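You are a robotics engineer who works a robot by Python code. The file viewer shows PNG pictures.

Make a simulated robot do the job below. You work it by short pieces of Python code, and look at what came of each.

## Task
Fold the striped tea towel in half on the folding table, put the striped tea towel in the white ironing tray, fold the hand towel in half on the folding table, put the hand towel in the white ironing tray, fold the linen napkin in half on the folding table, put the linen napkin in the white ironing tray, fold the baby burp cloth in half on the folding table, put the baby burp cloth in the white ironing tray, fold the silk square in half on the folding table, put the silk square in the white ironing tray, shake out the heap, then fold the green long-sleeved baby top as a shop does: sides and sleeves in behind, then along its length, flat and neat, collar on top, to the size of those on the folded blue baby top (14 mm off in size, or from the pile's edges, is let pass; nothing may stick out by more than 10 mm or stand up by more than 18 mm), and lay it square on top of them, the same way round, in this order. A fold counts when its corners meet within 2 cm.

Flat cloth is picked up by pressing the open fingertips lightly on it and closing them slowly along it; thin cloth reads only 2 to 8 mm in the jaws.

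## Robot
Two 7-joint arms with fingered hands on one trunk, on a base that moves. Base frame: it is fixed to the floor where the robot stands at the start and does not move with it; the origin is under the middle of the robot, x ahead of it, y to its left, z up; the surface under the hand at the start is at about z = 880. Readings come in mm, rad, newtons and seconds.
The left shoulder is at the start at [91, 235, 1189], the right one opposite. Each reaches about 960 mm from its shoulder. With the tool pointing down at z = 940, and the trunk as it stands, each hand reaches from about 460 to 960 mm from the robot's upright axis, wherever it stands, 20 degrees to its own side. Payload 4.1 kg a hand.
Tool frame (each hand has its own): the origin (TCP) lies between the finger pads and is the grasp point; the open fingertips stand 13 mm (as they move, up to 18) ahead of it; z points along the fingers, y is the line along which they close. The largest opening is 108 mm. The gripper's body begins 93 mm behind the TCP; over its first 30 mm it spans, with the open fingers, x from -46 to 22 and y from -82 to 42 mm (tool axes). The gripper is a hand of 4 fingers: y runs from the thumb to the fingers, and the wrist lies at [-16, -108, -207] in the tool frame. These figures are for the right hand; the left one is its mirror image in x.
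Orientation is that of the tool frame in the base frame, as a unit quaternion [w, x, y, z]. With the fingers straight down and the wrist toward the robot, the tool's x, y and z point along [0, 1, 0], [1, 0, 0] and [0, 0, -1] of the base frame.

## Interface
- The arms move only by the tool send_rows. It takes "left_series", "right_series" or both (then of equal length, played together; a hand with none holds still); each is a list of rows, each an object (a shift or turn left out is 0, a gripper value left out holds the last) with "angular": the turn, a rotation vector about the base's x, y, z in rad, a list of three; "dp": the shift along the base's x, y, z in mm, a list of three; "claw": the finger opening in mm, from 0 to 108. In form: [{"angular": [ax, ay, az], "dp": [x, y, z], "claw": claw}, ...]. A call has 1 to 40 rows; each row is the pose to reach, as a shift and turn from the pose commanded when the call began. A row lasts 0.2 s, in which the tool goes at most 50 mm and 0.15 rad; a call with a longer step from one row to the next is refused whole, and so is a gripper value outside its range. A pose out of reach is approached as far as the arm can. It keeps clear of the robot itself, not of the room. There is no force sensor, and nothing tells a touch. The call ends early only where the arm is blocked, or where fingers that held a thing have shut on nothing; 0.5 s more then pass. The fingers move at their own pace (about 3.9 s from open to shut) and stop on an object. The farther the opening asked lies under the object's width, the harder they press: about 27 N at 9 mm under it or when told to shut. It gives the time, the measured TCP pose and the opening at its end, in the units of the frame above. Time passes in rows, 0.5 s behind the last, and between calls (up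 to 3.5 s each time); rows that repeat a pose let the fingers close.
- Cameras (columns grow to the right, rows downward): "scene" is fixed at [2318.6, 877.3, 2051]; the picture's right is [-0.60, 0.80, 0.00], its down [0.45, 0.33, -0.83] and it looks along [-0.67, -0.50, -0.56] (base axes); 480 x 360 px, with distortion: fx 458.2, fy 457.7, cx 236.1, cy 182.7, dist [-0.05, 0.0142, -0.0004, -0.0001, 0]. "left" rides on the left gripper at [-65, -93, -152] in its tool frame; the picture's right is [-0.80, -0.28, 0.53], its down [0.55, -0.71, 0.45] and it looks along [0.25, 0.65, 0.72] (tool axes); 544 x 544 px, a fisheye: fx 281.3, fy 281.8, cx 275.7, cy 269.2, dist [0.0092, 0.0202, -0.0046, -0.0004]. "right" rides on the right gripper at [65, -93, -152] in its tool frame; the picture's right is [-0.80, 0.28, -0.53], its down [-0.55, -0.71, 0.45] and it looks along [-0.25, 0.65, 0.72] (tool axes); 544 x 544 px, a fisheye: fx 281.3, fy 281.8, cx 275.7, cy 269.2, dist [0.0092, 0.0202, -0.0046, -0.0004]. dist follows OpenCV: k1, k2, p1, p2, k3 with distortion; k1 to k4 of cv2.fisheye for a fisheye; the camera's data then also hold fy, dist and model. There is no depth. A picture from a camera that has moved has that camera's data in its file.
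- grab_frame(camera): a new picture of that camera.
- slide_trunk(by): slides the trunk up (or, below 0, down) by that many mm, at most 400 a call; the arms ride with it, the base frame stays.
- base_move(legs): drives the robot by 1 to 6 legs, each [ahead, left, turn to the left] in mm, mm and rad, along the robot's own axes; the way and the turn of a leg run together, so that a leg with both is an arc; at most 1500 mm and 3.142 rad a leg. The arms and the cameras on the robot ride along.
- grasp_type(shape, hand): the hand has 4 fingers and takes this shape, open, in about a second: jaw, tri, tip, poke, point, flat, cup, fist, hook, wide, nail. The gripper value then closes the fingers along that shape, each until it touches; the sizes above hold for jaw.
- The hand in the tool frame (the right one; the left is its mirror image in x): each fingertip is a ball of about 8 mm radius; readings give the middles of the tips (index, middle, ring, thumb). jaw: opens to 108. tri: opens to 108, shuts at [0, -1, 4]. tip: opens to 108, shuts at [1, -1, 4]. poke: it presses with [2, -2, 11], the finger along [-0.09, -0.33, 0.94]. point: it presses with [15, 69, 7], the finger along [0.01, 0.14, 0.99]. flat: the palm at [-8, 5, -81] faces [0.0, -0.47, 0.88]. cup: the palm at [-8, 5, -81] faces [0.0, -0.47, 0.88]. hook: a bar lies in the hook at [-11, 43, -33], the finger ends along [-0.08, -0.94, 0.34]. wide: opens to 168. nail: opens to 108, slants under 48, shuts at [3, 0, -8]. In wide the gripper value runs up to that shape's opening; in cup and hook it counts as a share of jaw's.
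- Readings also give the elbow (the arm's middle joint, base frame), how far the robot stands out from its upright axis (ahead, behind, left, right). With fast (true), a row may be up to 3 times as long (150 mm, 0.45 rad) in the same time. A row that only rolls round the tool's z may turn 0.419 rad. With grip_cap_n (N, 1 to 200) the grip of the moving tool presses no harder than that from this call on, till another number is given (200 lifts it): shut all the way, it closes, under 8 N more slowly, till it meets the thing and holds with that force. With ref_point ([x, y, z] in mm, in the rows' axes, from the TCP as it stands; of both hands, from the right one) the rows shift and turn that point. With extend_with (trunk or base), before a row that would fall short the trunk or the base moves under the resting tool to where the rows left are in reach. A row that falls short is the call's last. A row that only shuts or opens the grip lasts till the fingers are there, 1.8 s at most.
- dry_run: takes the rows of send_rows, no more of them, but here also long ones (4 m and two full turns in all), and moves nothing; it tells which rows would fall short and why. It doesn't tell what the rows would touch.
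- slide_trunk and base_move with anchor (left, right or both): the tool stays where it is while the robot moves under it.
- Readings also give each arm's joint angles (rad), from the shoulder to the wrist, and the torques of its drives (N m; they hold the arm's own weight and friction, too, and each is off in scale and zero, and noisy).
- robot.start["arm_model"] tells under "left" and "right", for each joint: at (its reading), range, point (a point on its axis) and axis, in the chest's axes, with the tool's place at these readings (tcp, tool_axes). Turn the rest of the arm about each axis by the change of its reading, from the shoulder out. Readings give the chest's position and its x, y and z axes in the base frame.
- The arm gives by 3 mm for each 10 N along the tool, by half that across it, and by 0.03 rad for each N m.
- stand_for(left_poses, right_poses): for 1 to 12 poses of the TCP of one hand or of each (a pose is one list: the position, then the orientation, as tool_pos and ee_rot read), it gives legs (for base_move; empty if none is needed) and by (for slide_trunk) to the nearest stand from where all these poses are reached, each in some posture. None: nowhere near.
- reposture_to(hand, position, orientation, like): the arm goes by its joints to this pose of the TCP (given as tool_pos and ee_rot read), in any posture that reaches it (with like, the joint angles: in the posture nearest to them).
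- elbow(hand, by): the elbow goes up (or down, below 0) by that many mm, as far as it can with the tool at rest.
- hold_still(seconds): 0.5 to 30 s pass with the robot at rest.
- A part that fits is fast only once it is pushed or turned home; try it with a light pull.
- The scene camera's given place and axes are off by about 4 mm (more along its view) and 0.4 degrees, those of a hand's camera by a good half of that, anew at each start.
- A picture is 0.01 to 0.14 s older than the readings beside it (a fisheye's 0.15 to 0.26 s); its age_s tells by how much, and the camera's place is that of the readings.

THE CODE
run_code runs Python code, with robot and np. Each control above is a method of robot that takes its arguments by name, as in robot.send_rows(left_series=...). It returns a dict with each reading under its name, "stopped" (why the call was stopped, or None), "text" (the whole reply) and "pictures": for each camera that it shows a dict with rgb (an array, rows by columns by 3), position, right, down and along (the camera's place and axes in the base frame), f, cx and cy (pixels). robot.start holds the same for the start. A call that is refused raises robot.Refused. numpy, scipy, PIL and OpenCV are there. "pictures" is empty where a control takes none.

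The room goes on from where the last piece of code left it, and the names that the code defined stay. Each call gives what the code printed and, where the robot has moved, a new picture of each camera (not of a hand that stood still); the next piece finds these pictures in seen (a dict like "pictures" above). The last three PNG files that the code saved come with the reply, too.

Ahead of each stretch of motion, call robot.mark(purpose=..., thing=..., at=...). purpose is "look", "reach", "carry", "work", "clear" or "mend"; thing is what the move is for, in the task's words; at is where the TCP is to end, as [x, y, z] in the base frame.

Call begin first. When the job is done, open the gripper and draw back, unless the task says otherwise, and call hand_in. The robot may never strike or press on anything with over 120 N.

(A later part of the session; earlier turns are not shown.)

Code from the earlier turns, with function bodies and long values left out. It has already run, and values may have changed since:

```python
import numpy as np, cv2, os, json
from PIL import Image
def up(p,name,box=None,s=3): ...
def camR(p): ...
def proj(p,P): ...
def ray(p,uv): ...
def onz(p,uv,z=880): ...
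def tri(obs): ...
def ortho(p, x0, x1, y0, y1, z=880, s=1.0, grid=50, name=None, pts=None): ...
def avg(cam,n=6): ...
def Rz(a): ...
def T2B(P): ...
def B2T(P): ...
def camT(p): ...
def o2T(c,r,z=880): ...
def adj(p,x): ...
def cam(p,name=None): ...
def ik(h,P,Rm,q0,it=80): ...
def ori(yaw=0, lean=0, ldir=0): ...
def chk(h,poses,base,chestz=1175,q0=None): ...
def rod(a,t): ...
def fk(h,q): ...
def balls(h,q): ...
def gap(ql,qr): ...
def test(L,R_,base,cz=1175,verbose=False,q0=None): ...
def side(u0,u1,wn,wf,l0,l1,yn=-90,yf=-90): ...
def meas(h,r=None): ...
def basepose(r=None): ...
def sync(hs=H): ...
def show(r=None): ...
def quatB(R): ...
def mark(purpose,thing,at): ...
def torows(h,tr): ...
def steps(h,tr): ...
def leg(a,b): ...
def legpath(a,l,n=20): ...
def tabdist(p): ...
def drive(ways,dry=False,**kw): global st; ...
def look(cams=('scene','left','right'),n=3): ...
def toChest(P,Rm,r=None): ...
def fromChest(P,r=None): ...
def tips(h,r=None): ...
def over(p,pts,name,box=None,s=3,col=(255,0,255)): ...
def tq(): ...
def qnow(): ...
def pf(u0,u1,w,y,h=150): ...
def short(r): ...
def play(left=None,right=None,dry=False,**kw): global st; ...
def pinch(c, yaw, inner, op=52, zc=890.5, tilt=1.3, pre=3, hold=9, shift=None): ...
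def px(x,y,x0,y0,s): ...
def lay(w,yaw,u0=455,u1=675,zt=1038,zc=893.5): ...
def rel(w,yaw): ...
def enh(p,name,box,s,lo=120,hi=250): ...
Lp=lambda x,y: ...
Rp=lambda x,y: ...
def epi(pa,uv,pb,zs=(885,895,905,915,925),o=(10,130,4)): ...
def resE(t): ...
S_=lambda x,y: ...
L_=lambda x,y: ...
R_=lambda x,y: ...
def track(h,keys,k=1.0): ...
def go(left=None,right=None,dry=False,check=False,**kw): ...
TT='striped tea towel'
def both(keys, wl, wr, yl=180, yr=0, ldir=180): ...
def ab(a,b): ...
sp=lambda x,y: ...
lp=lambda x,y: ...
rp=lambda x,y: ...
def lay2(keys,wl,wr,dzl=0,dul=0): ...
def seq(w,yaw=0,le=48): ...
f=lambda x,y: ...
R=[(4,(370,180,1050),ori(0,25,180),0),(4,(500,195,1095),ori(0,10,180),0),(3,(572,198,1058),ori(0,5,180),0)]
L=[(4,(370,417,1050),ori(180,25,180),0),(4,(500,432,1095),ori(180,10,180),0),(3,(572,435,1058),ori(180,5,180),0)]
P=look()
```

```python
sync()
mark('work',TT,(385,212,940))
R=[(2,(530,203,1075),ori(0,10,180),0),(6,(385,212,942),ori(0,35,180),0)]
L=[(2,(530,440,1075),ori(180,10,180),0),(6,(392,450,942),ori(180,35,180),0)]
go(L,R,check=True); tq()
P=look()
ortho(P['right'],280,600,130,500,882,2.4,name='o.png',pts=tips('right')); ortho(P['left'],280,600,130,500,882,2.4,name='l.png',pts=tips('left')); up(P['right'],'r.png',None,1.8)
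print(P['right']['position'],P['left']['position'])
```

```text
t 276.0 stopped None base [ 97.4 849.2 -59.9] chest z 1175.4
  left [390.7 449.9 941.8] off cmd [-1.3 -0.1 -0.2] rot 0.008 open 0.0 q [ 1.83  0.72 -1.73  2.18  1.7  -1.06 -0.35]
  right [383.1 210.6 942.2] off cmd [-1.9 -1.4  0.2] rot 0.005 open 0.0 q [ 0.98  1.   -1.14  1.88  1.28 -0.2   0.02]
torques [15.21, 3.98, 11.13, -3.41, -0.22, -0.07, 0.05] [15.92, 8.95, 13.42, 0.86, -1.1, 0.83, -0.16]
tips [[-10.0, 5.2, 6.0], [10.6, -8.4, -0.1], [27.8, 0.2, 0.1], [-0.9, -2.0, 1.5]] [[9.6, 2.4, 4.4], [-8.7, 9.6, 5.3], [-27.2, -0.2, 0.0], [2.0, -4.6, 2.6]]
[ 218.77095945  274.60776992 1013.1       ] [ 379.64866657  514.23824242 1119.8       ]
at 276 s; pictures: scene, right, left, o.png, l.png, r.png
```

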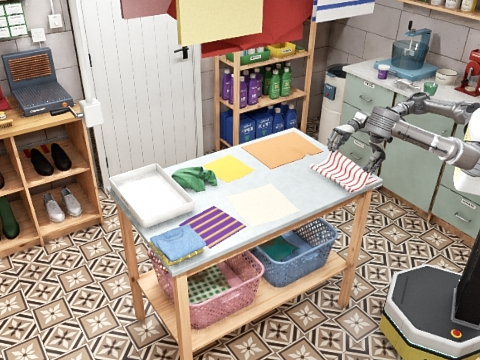

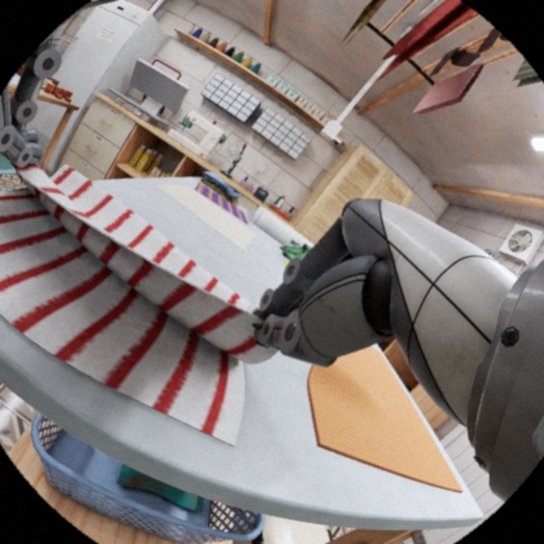

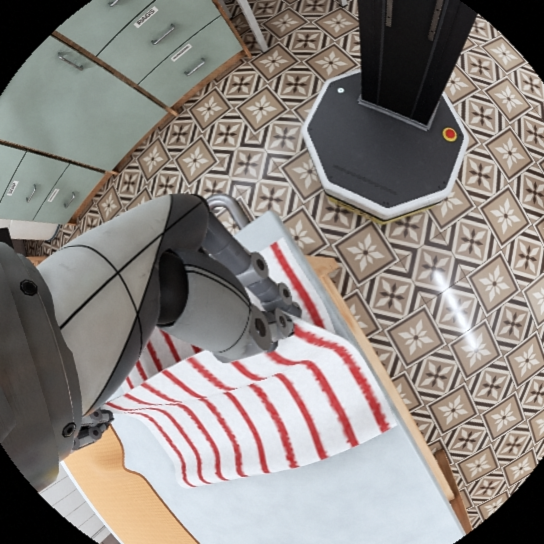

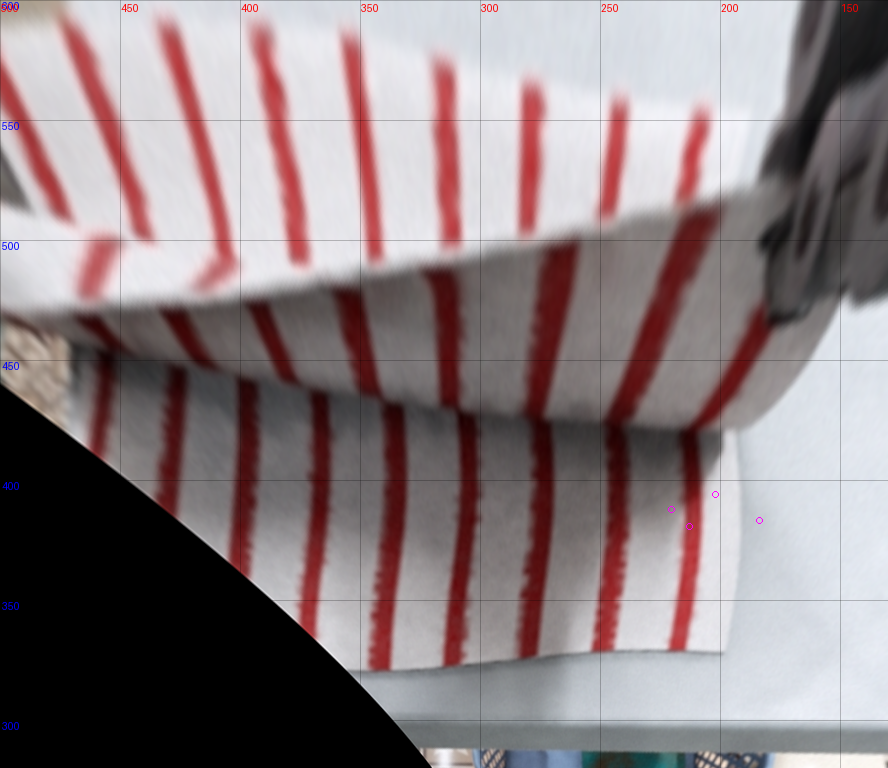

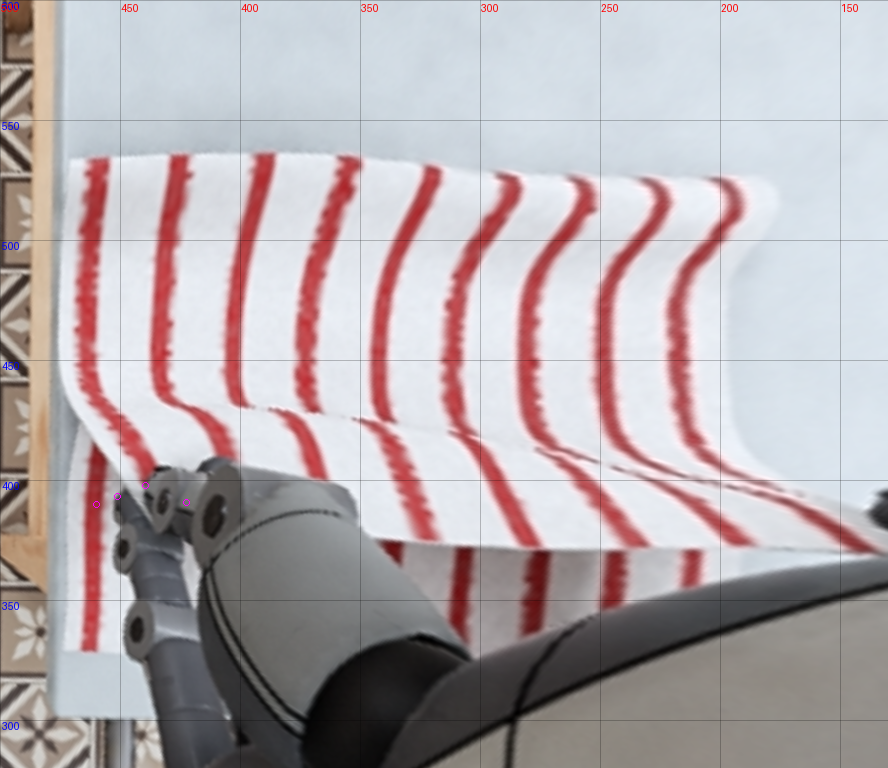

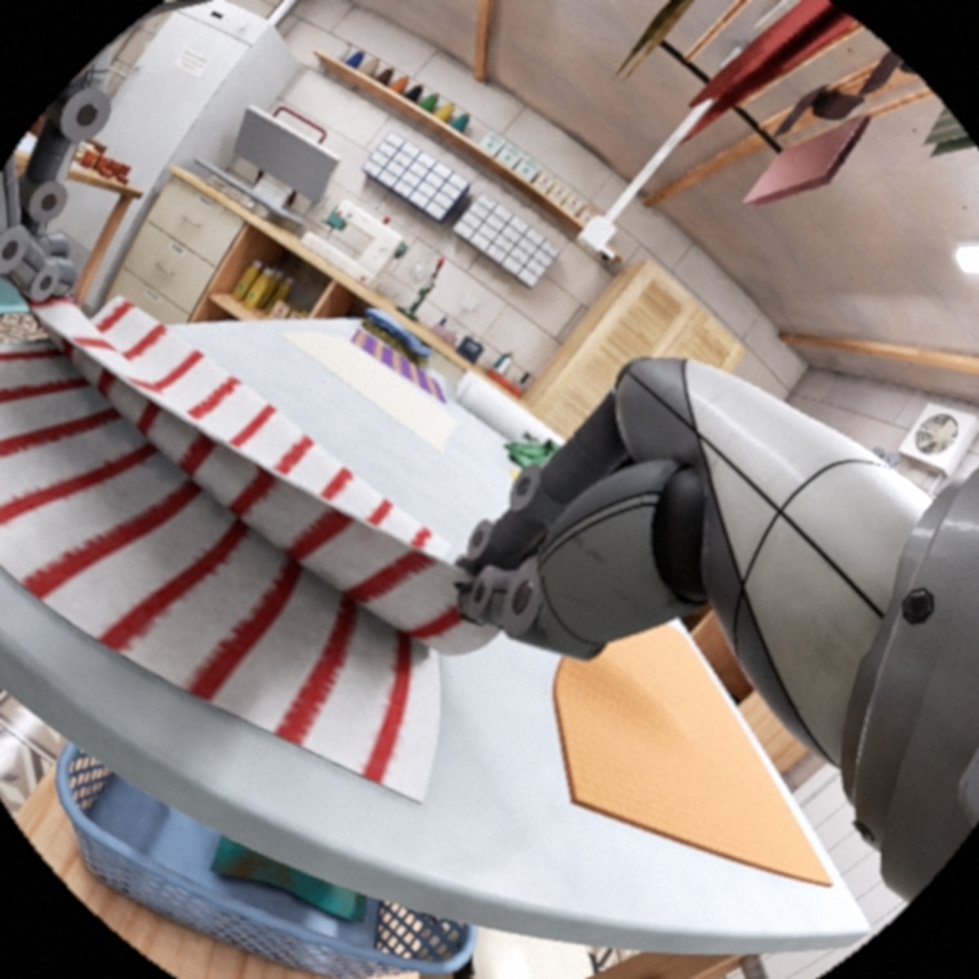

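```python
mark('work',TT,(337,215,901))
R=[(3,(345,215,906),ori(0,38,180),0),(2,(336,215,900),None,0)]
L=[(3,(346,455,907),ori(180,38,180),0),(2,(334,456,902),None,0)]
go(L,R,check=True)
mark('clear',TT,(290,215,960))
R=[(1,(336,215,902),None,22),(4,(333,215,905),None,22),(2,(305,215,906),None,22),(3,(290,215,965),ori(0,25,180),30)]
L=[(1,(334,456,904),None,22),(4,(331,456,907),None,22),(2,(303,456,908),None,22),(3,(290,450,965),ori(180,25,180),30)]
go(L,R)
P=look()
ortho(P['right'],280,600,130,500,884,2.4,name='o.png'); ortho(P['left'],280,600,130,500,884,2.4,name='l.png'); ortho(P['scene'],280,600,130,500,884,2.4,name='s.png')
```

```text
t 277.7 stopped None base [ 97.4 849.2 -59.9] chest z 1175.5
  left [332.2 454.8 902. ] off cmd [-1.8 -1.2  0. ] rot 0.003 open 0.0 q [ 1.82  0.52 -1.77  2.17  1.57 -1.05 -0.14]
  right [333.1 213.6 900. ] off cmd [-2.9 -1.4  0. ] rot 0.007 open 0.0 q [ 1.06  1.13 -1.45  1.92  1.37  0.14 -0.06]
t 280.9 stopped None base [ 97.4 849.2 -59.9] chest z 1175.1
  left [289.7 450.6 965.5] off cmd [-0.3  0.6  0.5] rot 0.005 open 29.7 q [ 1.83  0.62 -1.58  2.18  1.78 -0.99 -0.25]
  right [288.3 214.8 965.1] off cmd [-1.7 -0.2  0.1] rot 0.007 open 30.6 q [ 1.47  1.29 -1.79  2.05  1.29  0.02  0.24]
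at 281 s; pictures: scene, right, left, o.png, l.png, s.png
```

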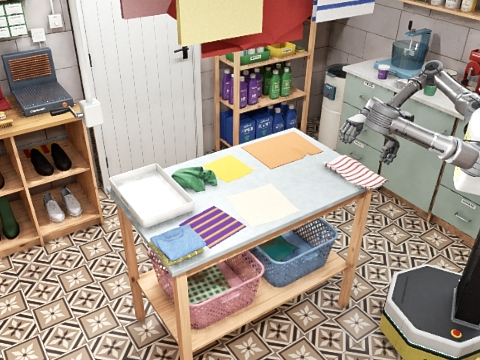

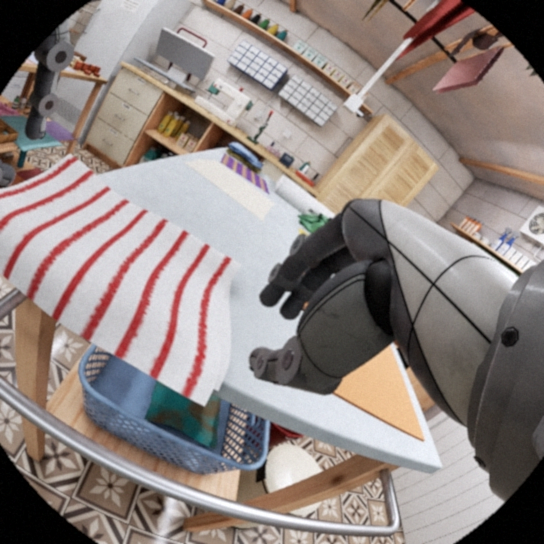

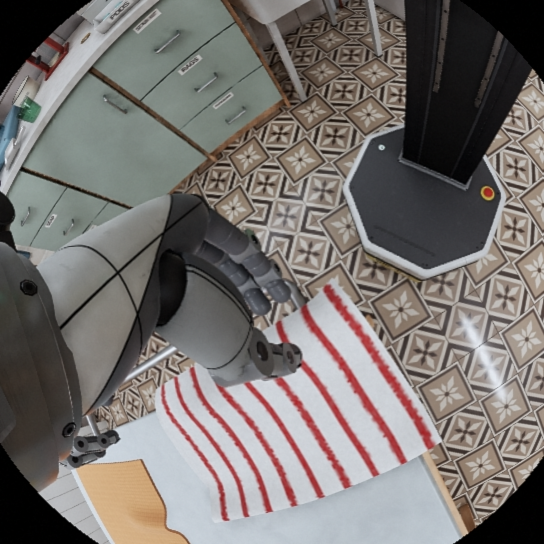

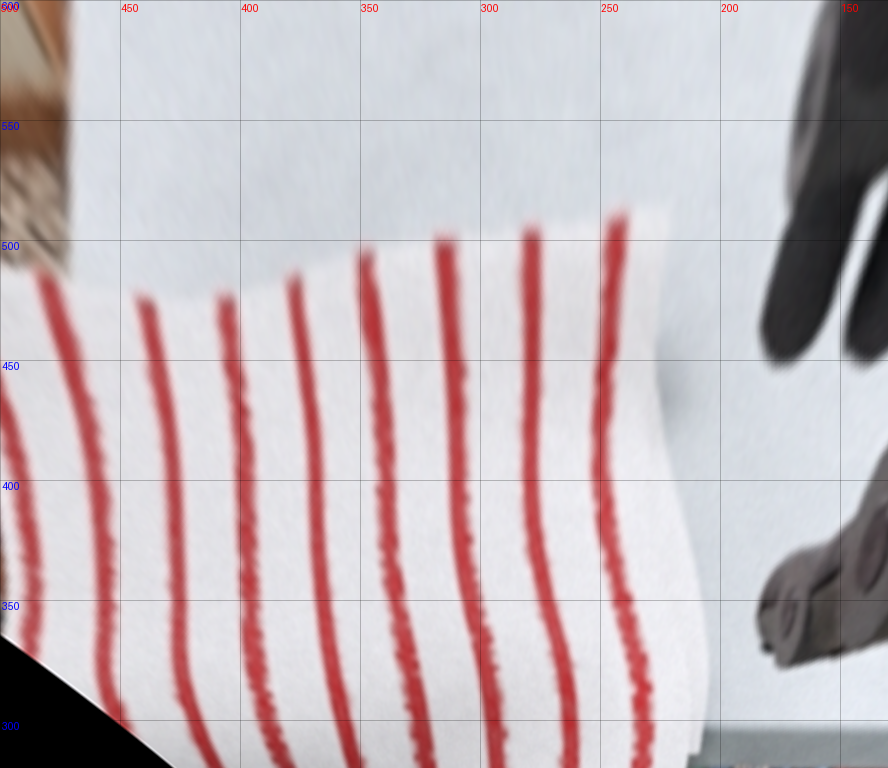

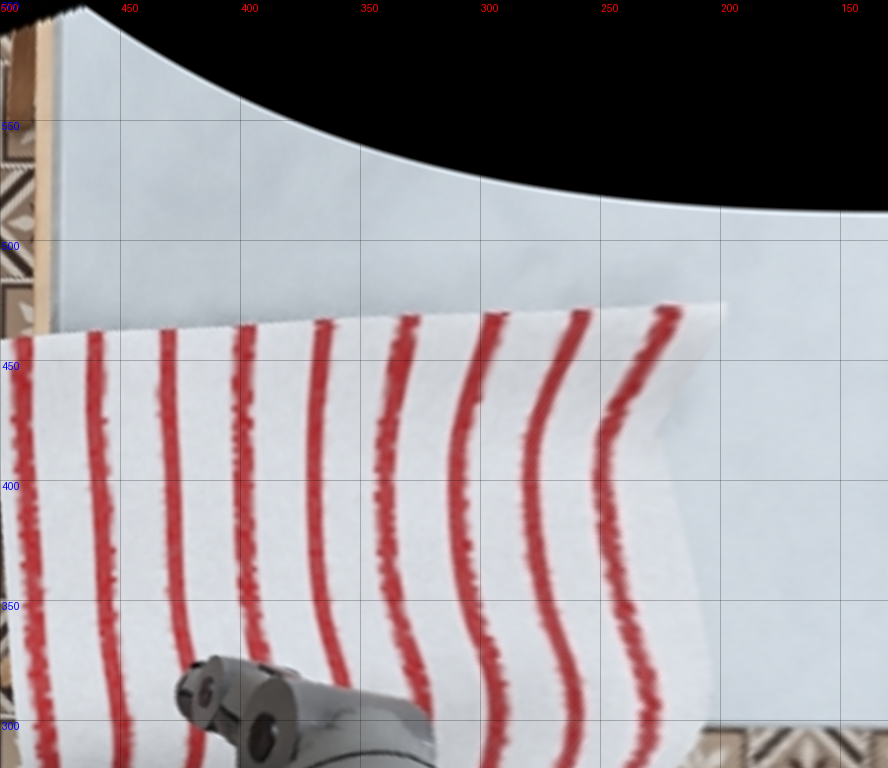

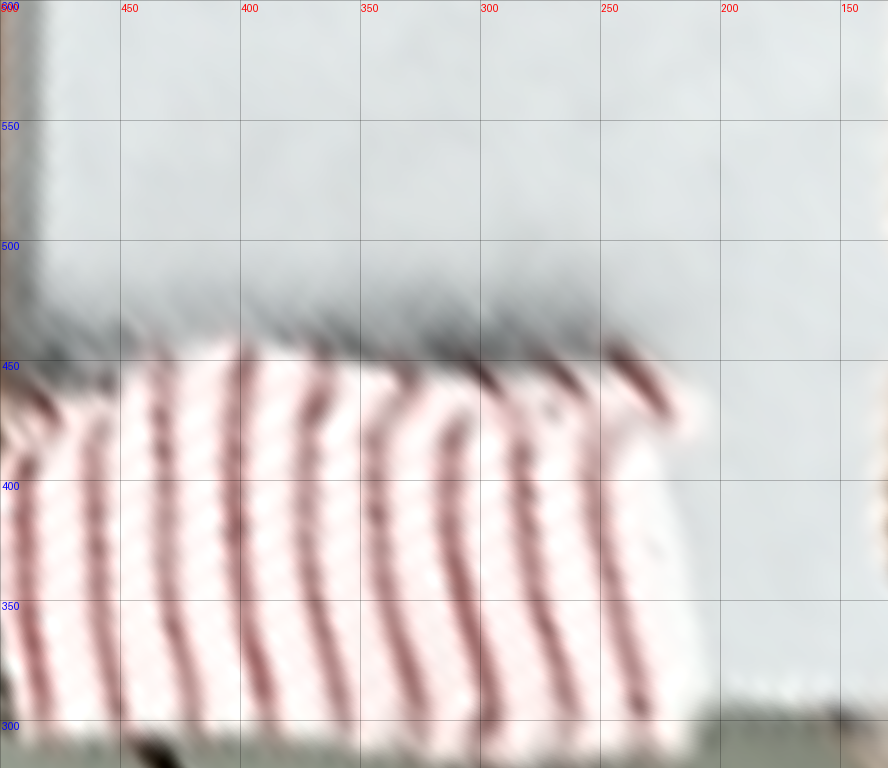

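```python
enh(P['right'],'r.png',(0,130,260,430),4,20,250); enh(P['left'],'l.png',(130,260,460,544),3.4,20,250); enh(P['scene'],'s.png',(315,145,395,205),12,20,255)
print(P['right']['position'],P['left']['position']); tq()
```

```text
[ 139.29798253  278.91310844 1062.9       ] [ 310.04579533  515.20277057 1142.4       ]
torques [14.59, 5.23, 12.04, -4.13, -0.83, 0.17, -0.03] [13.37, 5.24, 11.54, -0.35, -0.83, 0.82, -0.04]
tips [[-8.8, 22.5, 4.1], [8.4, 22.9, 4.0], [28.4, 22.7, -0.9], [1.1, -24.1, 3.0]] [[9.1, 21.4, 3.7], [-10.1, 22.8, 3.6], [-27.6, 23.1, 0.4], [-0.7, -23.1, 3.1]]
at 281 s; pictures: r.png, l.png, s.png
```

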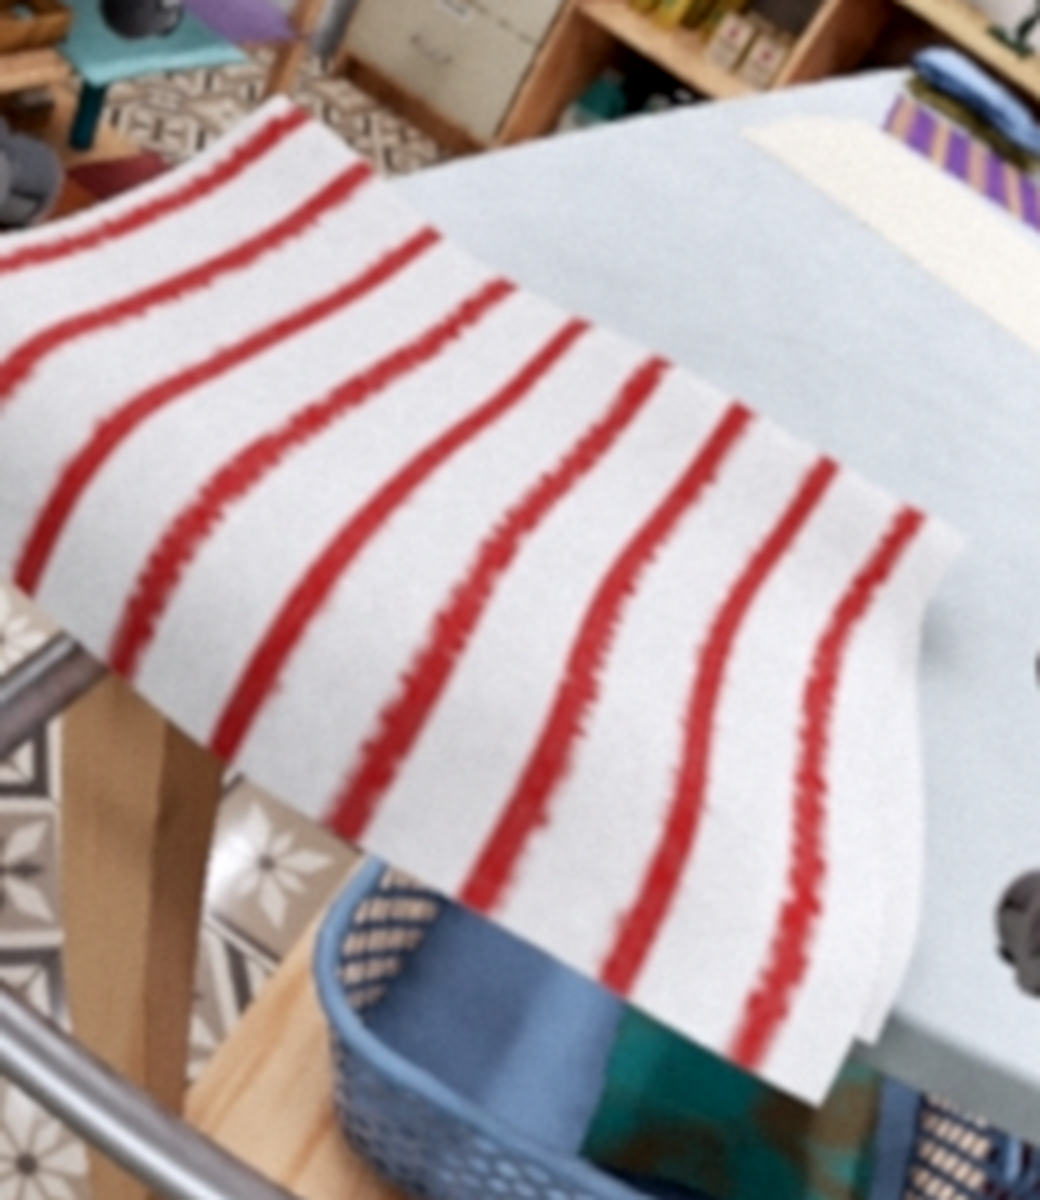

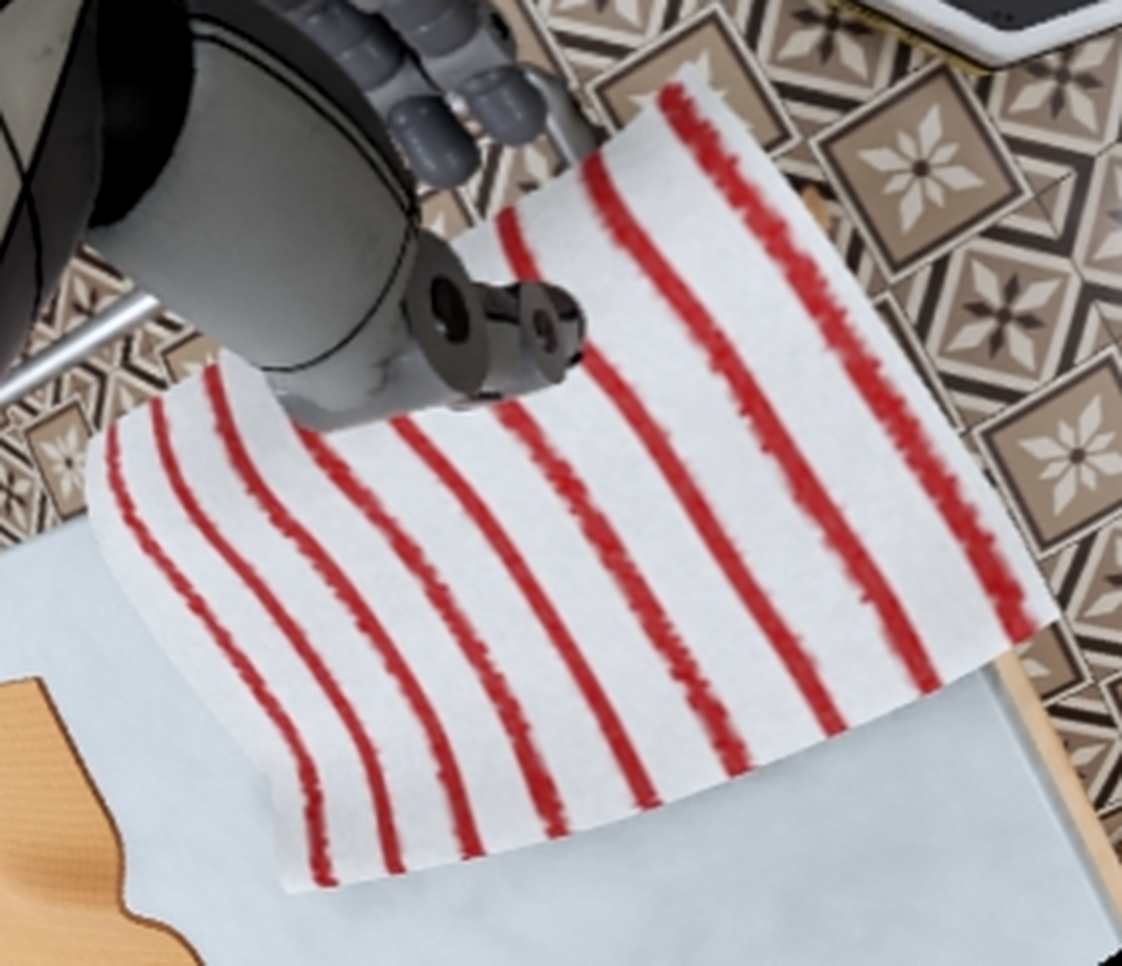

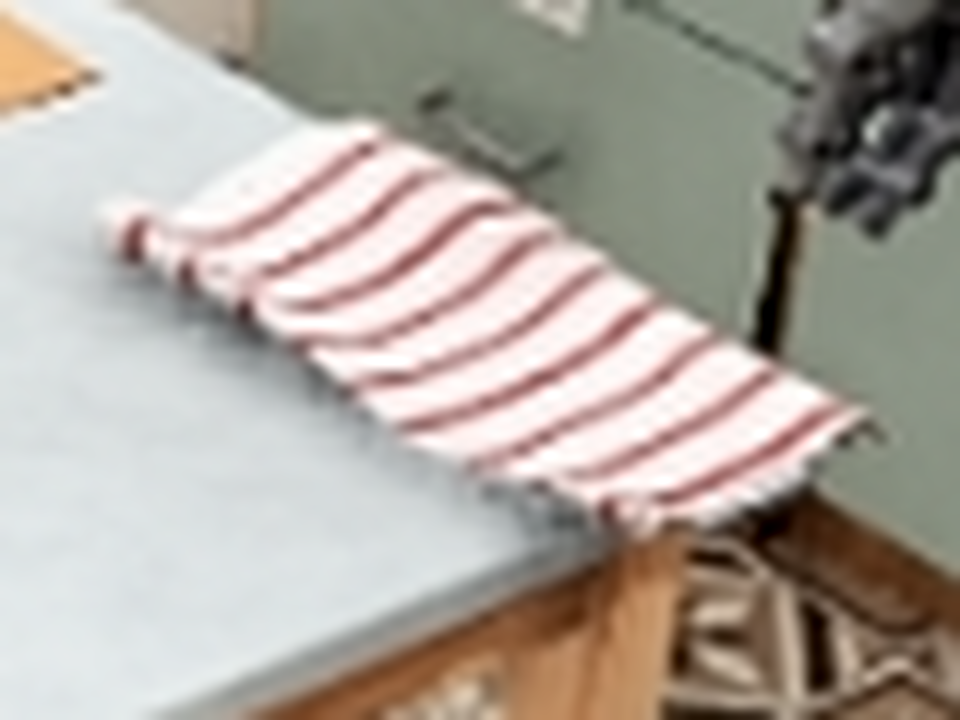

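```python
Pa=P
st=robot.hold_still(seconds=0.5)
P=look()
a=ortho(Pa['left'],240,520,180,540,884,2,grid=50); b=ortho(P['left'],240,520,180,540,884,2,grid=50)
Image.fromarray(np.hstack([a,b])).save('o.png')
for c in ('left','right'): print(c,np.abs(Pa[c]['rgb'].astype(float)-P[c]['rgb']).mean(), (np.abs(Pa[c]['rgb'].astype(float)-P[c]['rgb']).max(-1)>40).sum())
print(st['time_s'])
```

```text
left 2.2132690852076125 25
right 3.780215992647059 11
281.6
at 282 s; pictures: scene, o.png
```

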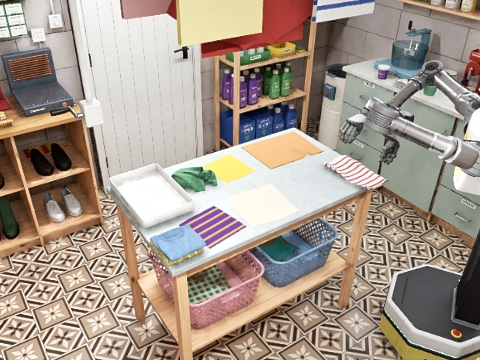

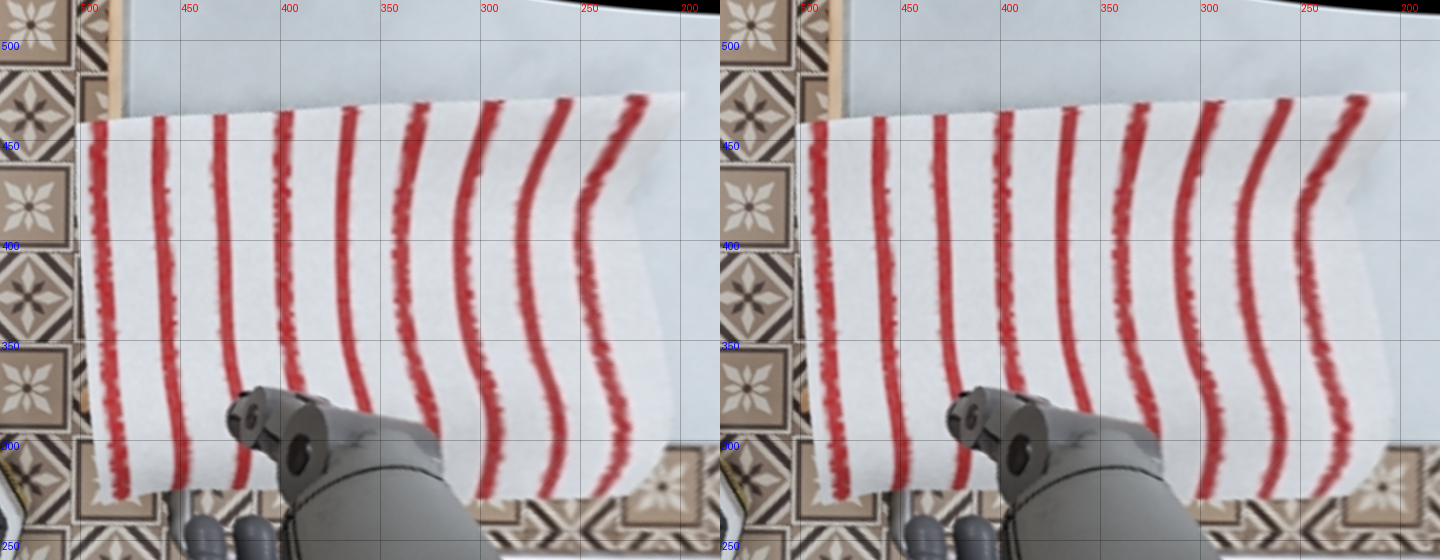

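```python
Lc=P['left'];Rc=P['right'];S=P['scene']
rp=lambda x,y:px(x,y,0,130,4); lp=lambda x,y:px(x,y,130,260,3.4); sp=lambda x,y:px(x,y,315,145,12)
for n,a,b in [('top cR',(92,435),(818,1105)),('s9 end',(112,422),(745,1063)),('s8 end',(156,398),(615,985)),('s7',(212,366),(478,905)),('s3',(506,208),(22,590)),('crease s9',(325,884),(912,510)),('crease s7',(470,857),(742,405)),('crease s5',(650,808),(583,322)),('crease s1',(1022,640),(298,112))]:
    X,e=tri([(Lc,lp(*a)),(Rc,rp(*b))]); print(n,X.round(1),e)
for z in (860,865,870,875): print(z,onz(Rc,rp(873,1045),z).round())
enh(Lc,'l.png',(300,260,380,330),12,60,250); enh(Rc,'r.png',(170,350,250,420),12,60,250)
```

```text
top cR [270.7 215.1 874.2] [2.1, 2.1]
s9 end [270.3 232.6 876.9] [1.7, 1.7]
s8 end [270.8 262.1 878.6] [1.4, 1.4]
s7 [270.8 292.5 877.4] [1.7, 1.7]
s3 [273.7 413.7 864.6] [1.7, 1.7]
crease s9 [455.2 248.9 909.3] [0.1, 0.1]
crease s7 [454.8 311.1 906.6] [0.1, 0.1]
crease s5 [459.4 370.7 896. ] [0.4, 0.4]
crease s1 [446.1 491.6 905.7] [0.4, 0.4]
860 [306. 199. 860.]
865 [302. 201. 865.]
870 [297. 203. 870.]
875 [293. 205. 875.]
at 282 s; pictures: l.png, r.png
```

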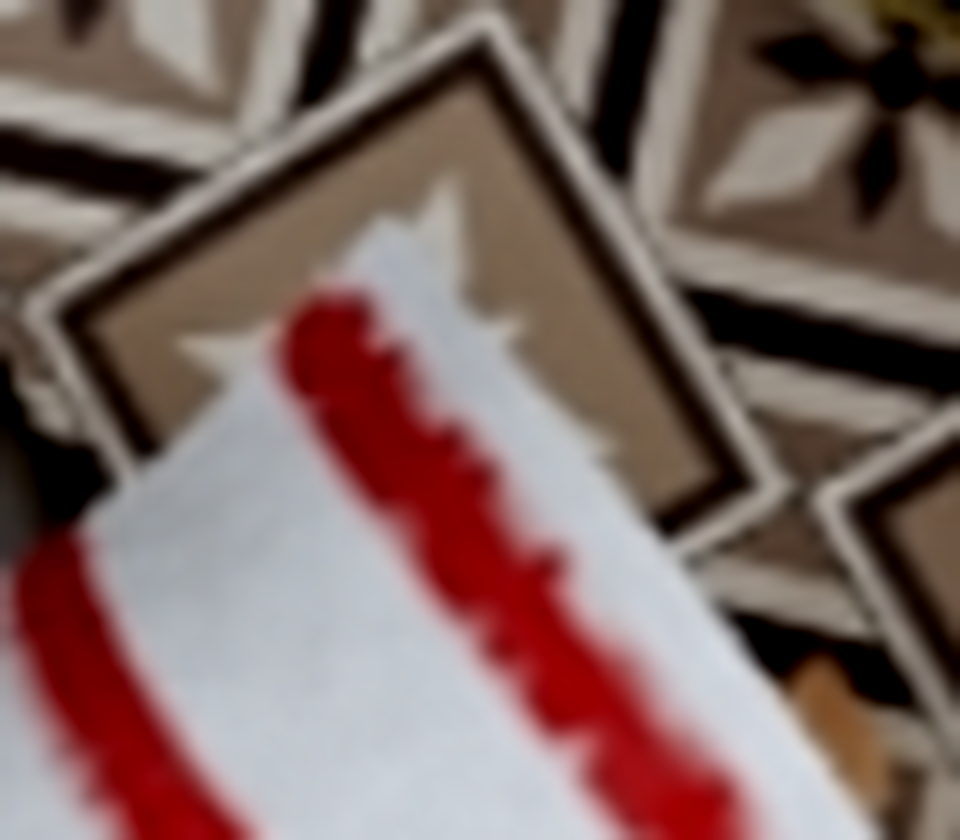

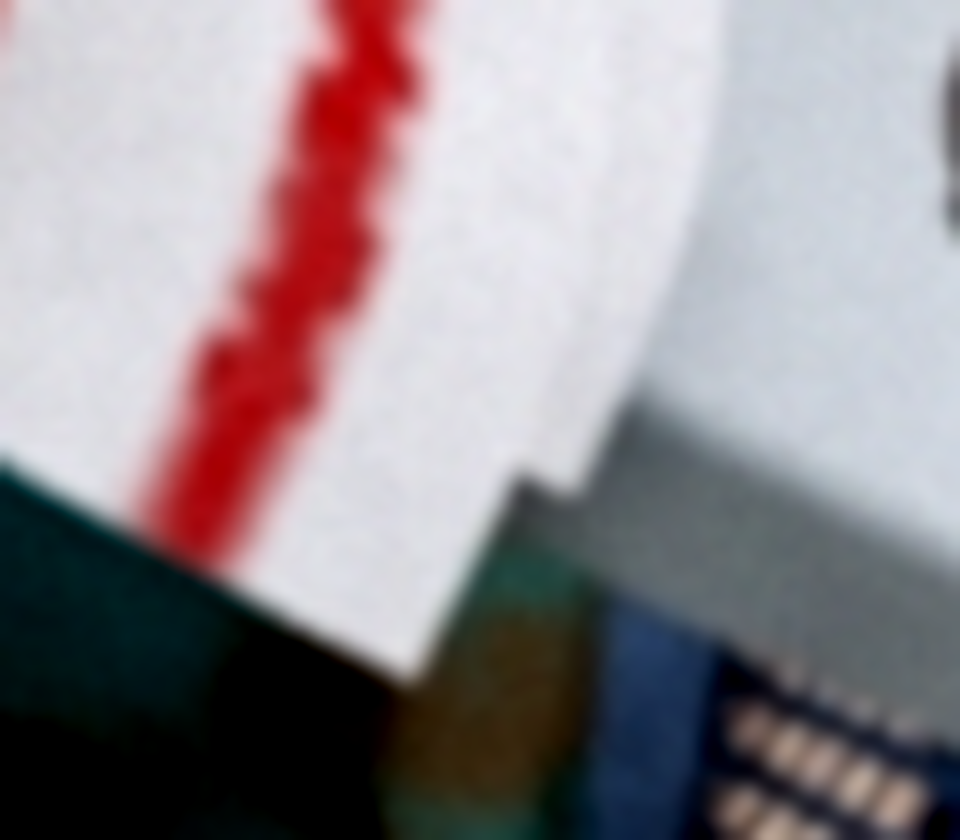

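```python
mark('work',TT,(510,232,895))
R=[(5,(425,268,945),ori(0,5,180),14),(2,(436,266,922),ori(0),14),(2,(452,266,915),None,14),(2,(462,266,902),None,14),(1,(464,266,895),None,14),(1,None,None,14),(5,(508,226,895),None,14),(3,(490,215,960),None,14)]
L=[(5,(415,448,945),ori(180,5,180),14),(4,(438,448,912),ori(180),14),(2,(446,448,900),None,14),(1,(447,448,895),None,14),(1,None,None,14),(5,(497,408,895),None,14),(3,(480,420,960),None,14)]
go(L,R,check=True)
P=look()
ortho(P['right'],280,600,130,500,884,2.4,name='o.png'); ortho(P['left'],280,600,130,500,884,2.4,name='l.png'); ortho(P['scene'],280,600,130,500,884,2.4,name='s.png')
```

```text
t 287.1 stopped None base [ 97.4 849.1 -59.9] chest z 1176.6
  left [478.2 420.8 961.2] off cmd [-1.8  0.8  1.2] rot 0.002 open 15.5 q [ 1.48  1.   -1.36  1.83  2.25 -1.13 -1.14]
  right [487.2 214.6 959.8] off cmd [-2.8 -0.4 -0.2] rot 0.009 open 14.5 q [ 1.6   0.66 -1.55  1.46  1.7  -0.68  0.06]
at 287 s; pictures: scene, right, left, o.png, l.png, s.png
```

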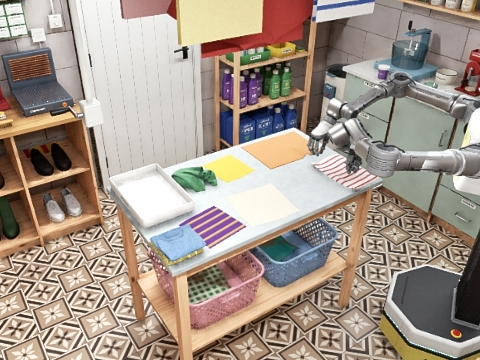

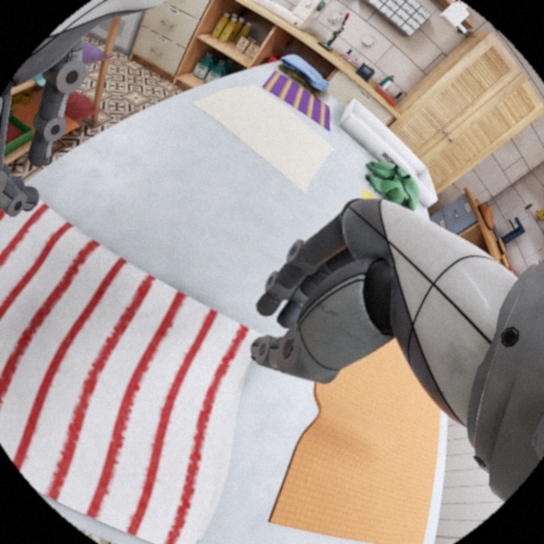

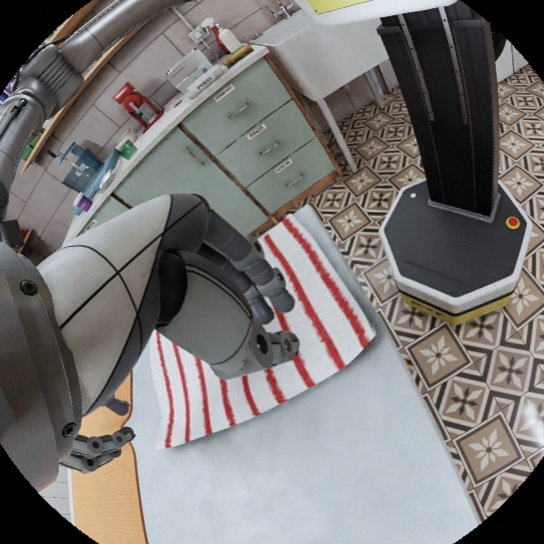

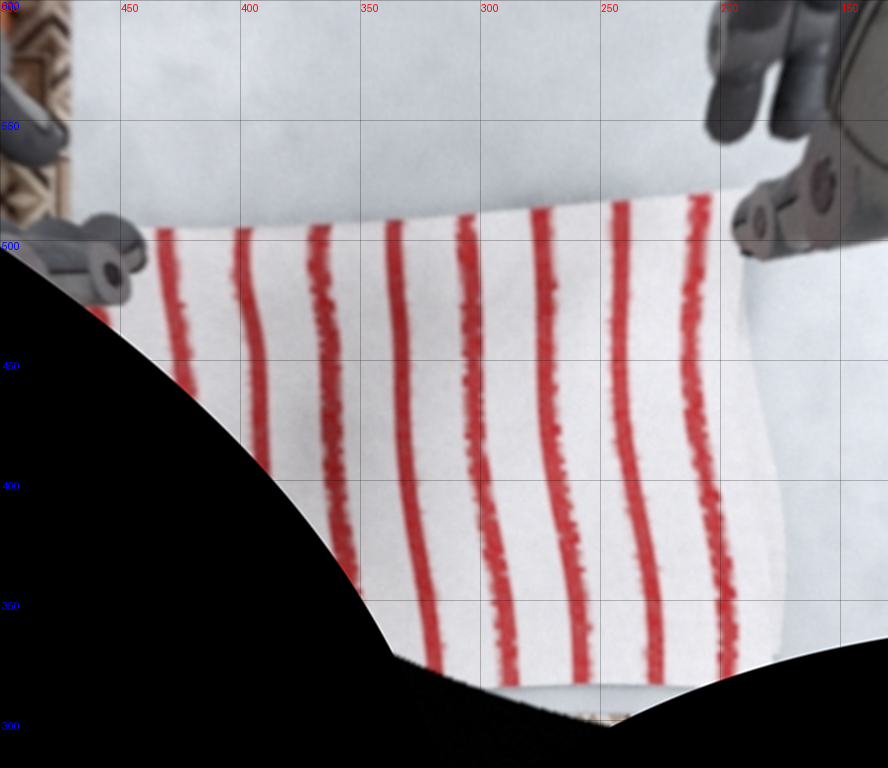

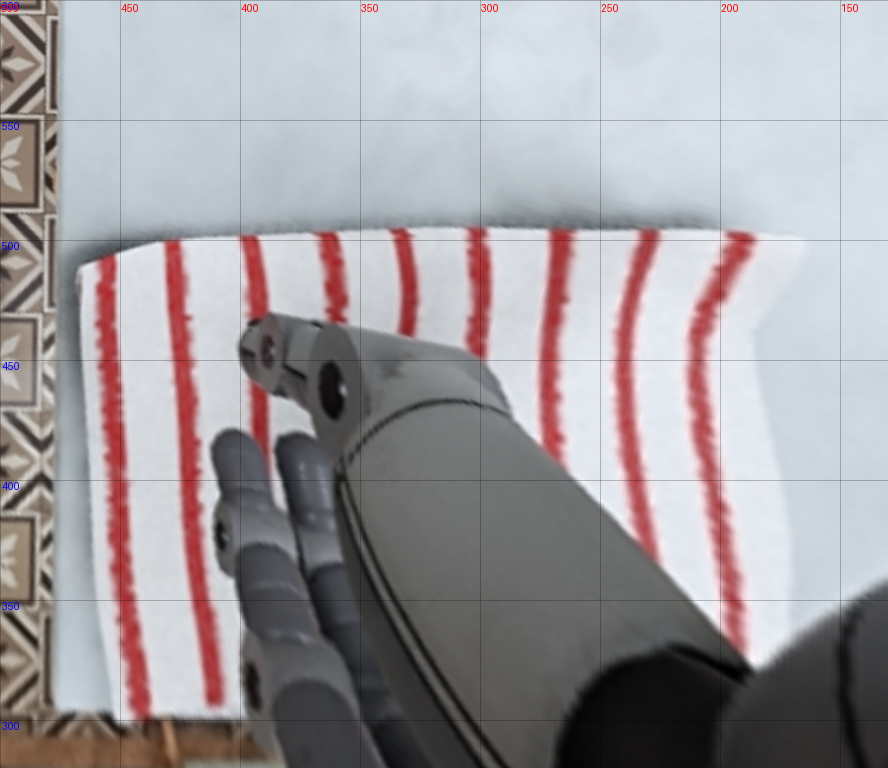

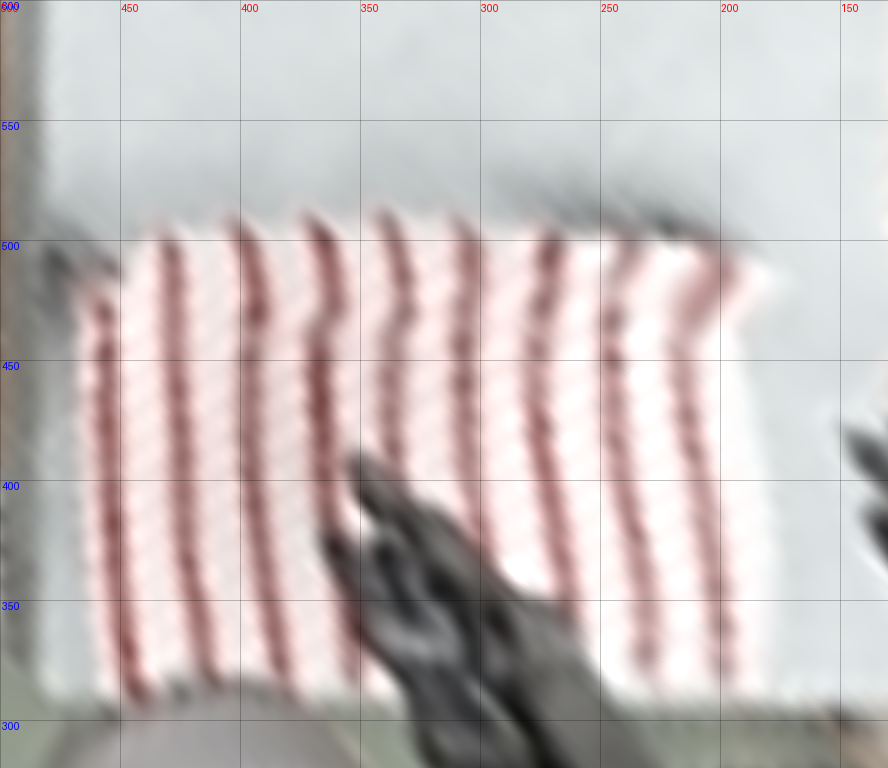

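```python
mark('reach',TT,(352,205,965))
R=[(4,(352,205,965),ori(0,15,180),14)]
L=[(4,(345,428,965),ori(180,15,180),14)]
go(L,R,check=True)
P=look(n=5)
a=ortho(P['right'],280,400,140,260,884,4,grid=20); b=ortho(P['left'],280,400,380,500,884,4,grid=20)
a=np.clip((a.astype(float)-120)*2,0,255).astype(np.uint8); b=np.clip((b.astype(float)-100)*1.8,0,255).astype(np.uint8)
Image.fromarray(np.hstack([b,a])).save('o.png'); enh(P['scene'],'s.png',(315,145,395,205),12,60,255); up(P['left'],'l.png',(200,180,450,430),4)
```

```text
t 288.6 stopped None base [ 97.4 849.2 -59.9] chest z 1176.3
  left [343.8 427.9 965.3] off cmd [-1.2 -0.1  0.3] rot 0.005 open 15.5 q [ 1.72  0.77 -1.54  2.09  1.92 -0.96 -0.56]
  right [349.  203.7 965. ] off cmd [-3.  -1.3  0. ] rot 0.006 open 14.5 q [ 1.44  1.11 -1.55  1.91  1.53 -0.35  0.08]
at 289 s; pictures: scene, right, left, o.png, s.png, l.png
```

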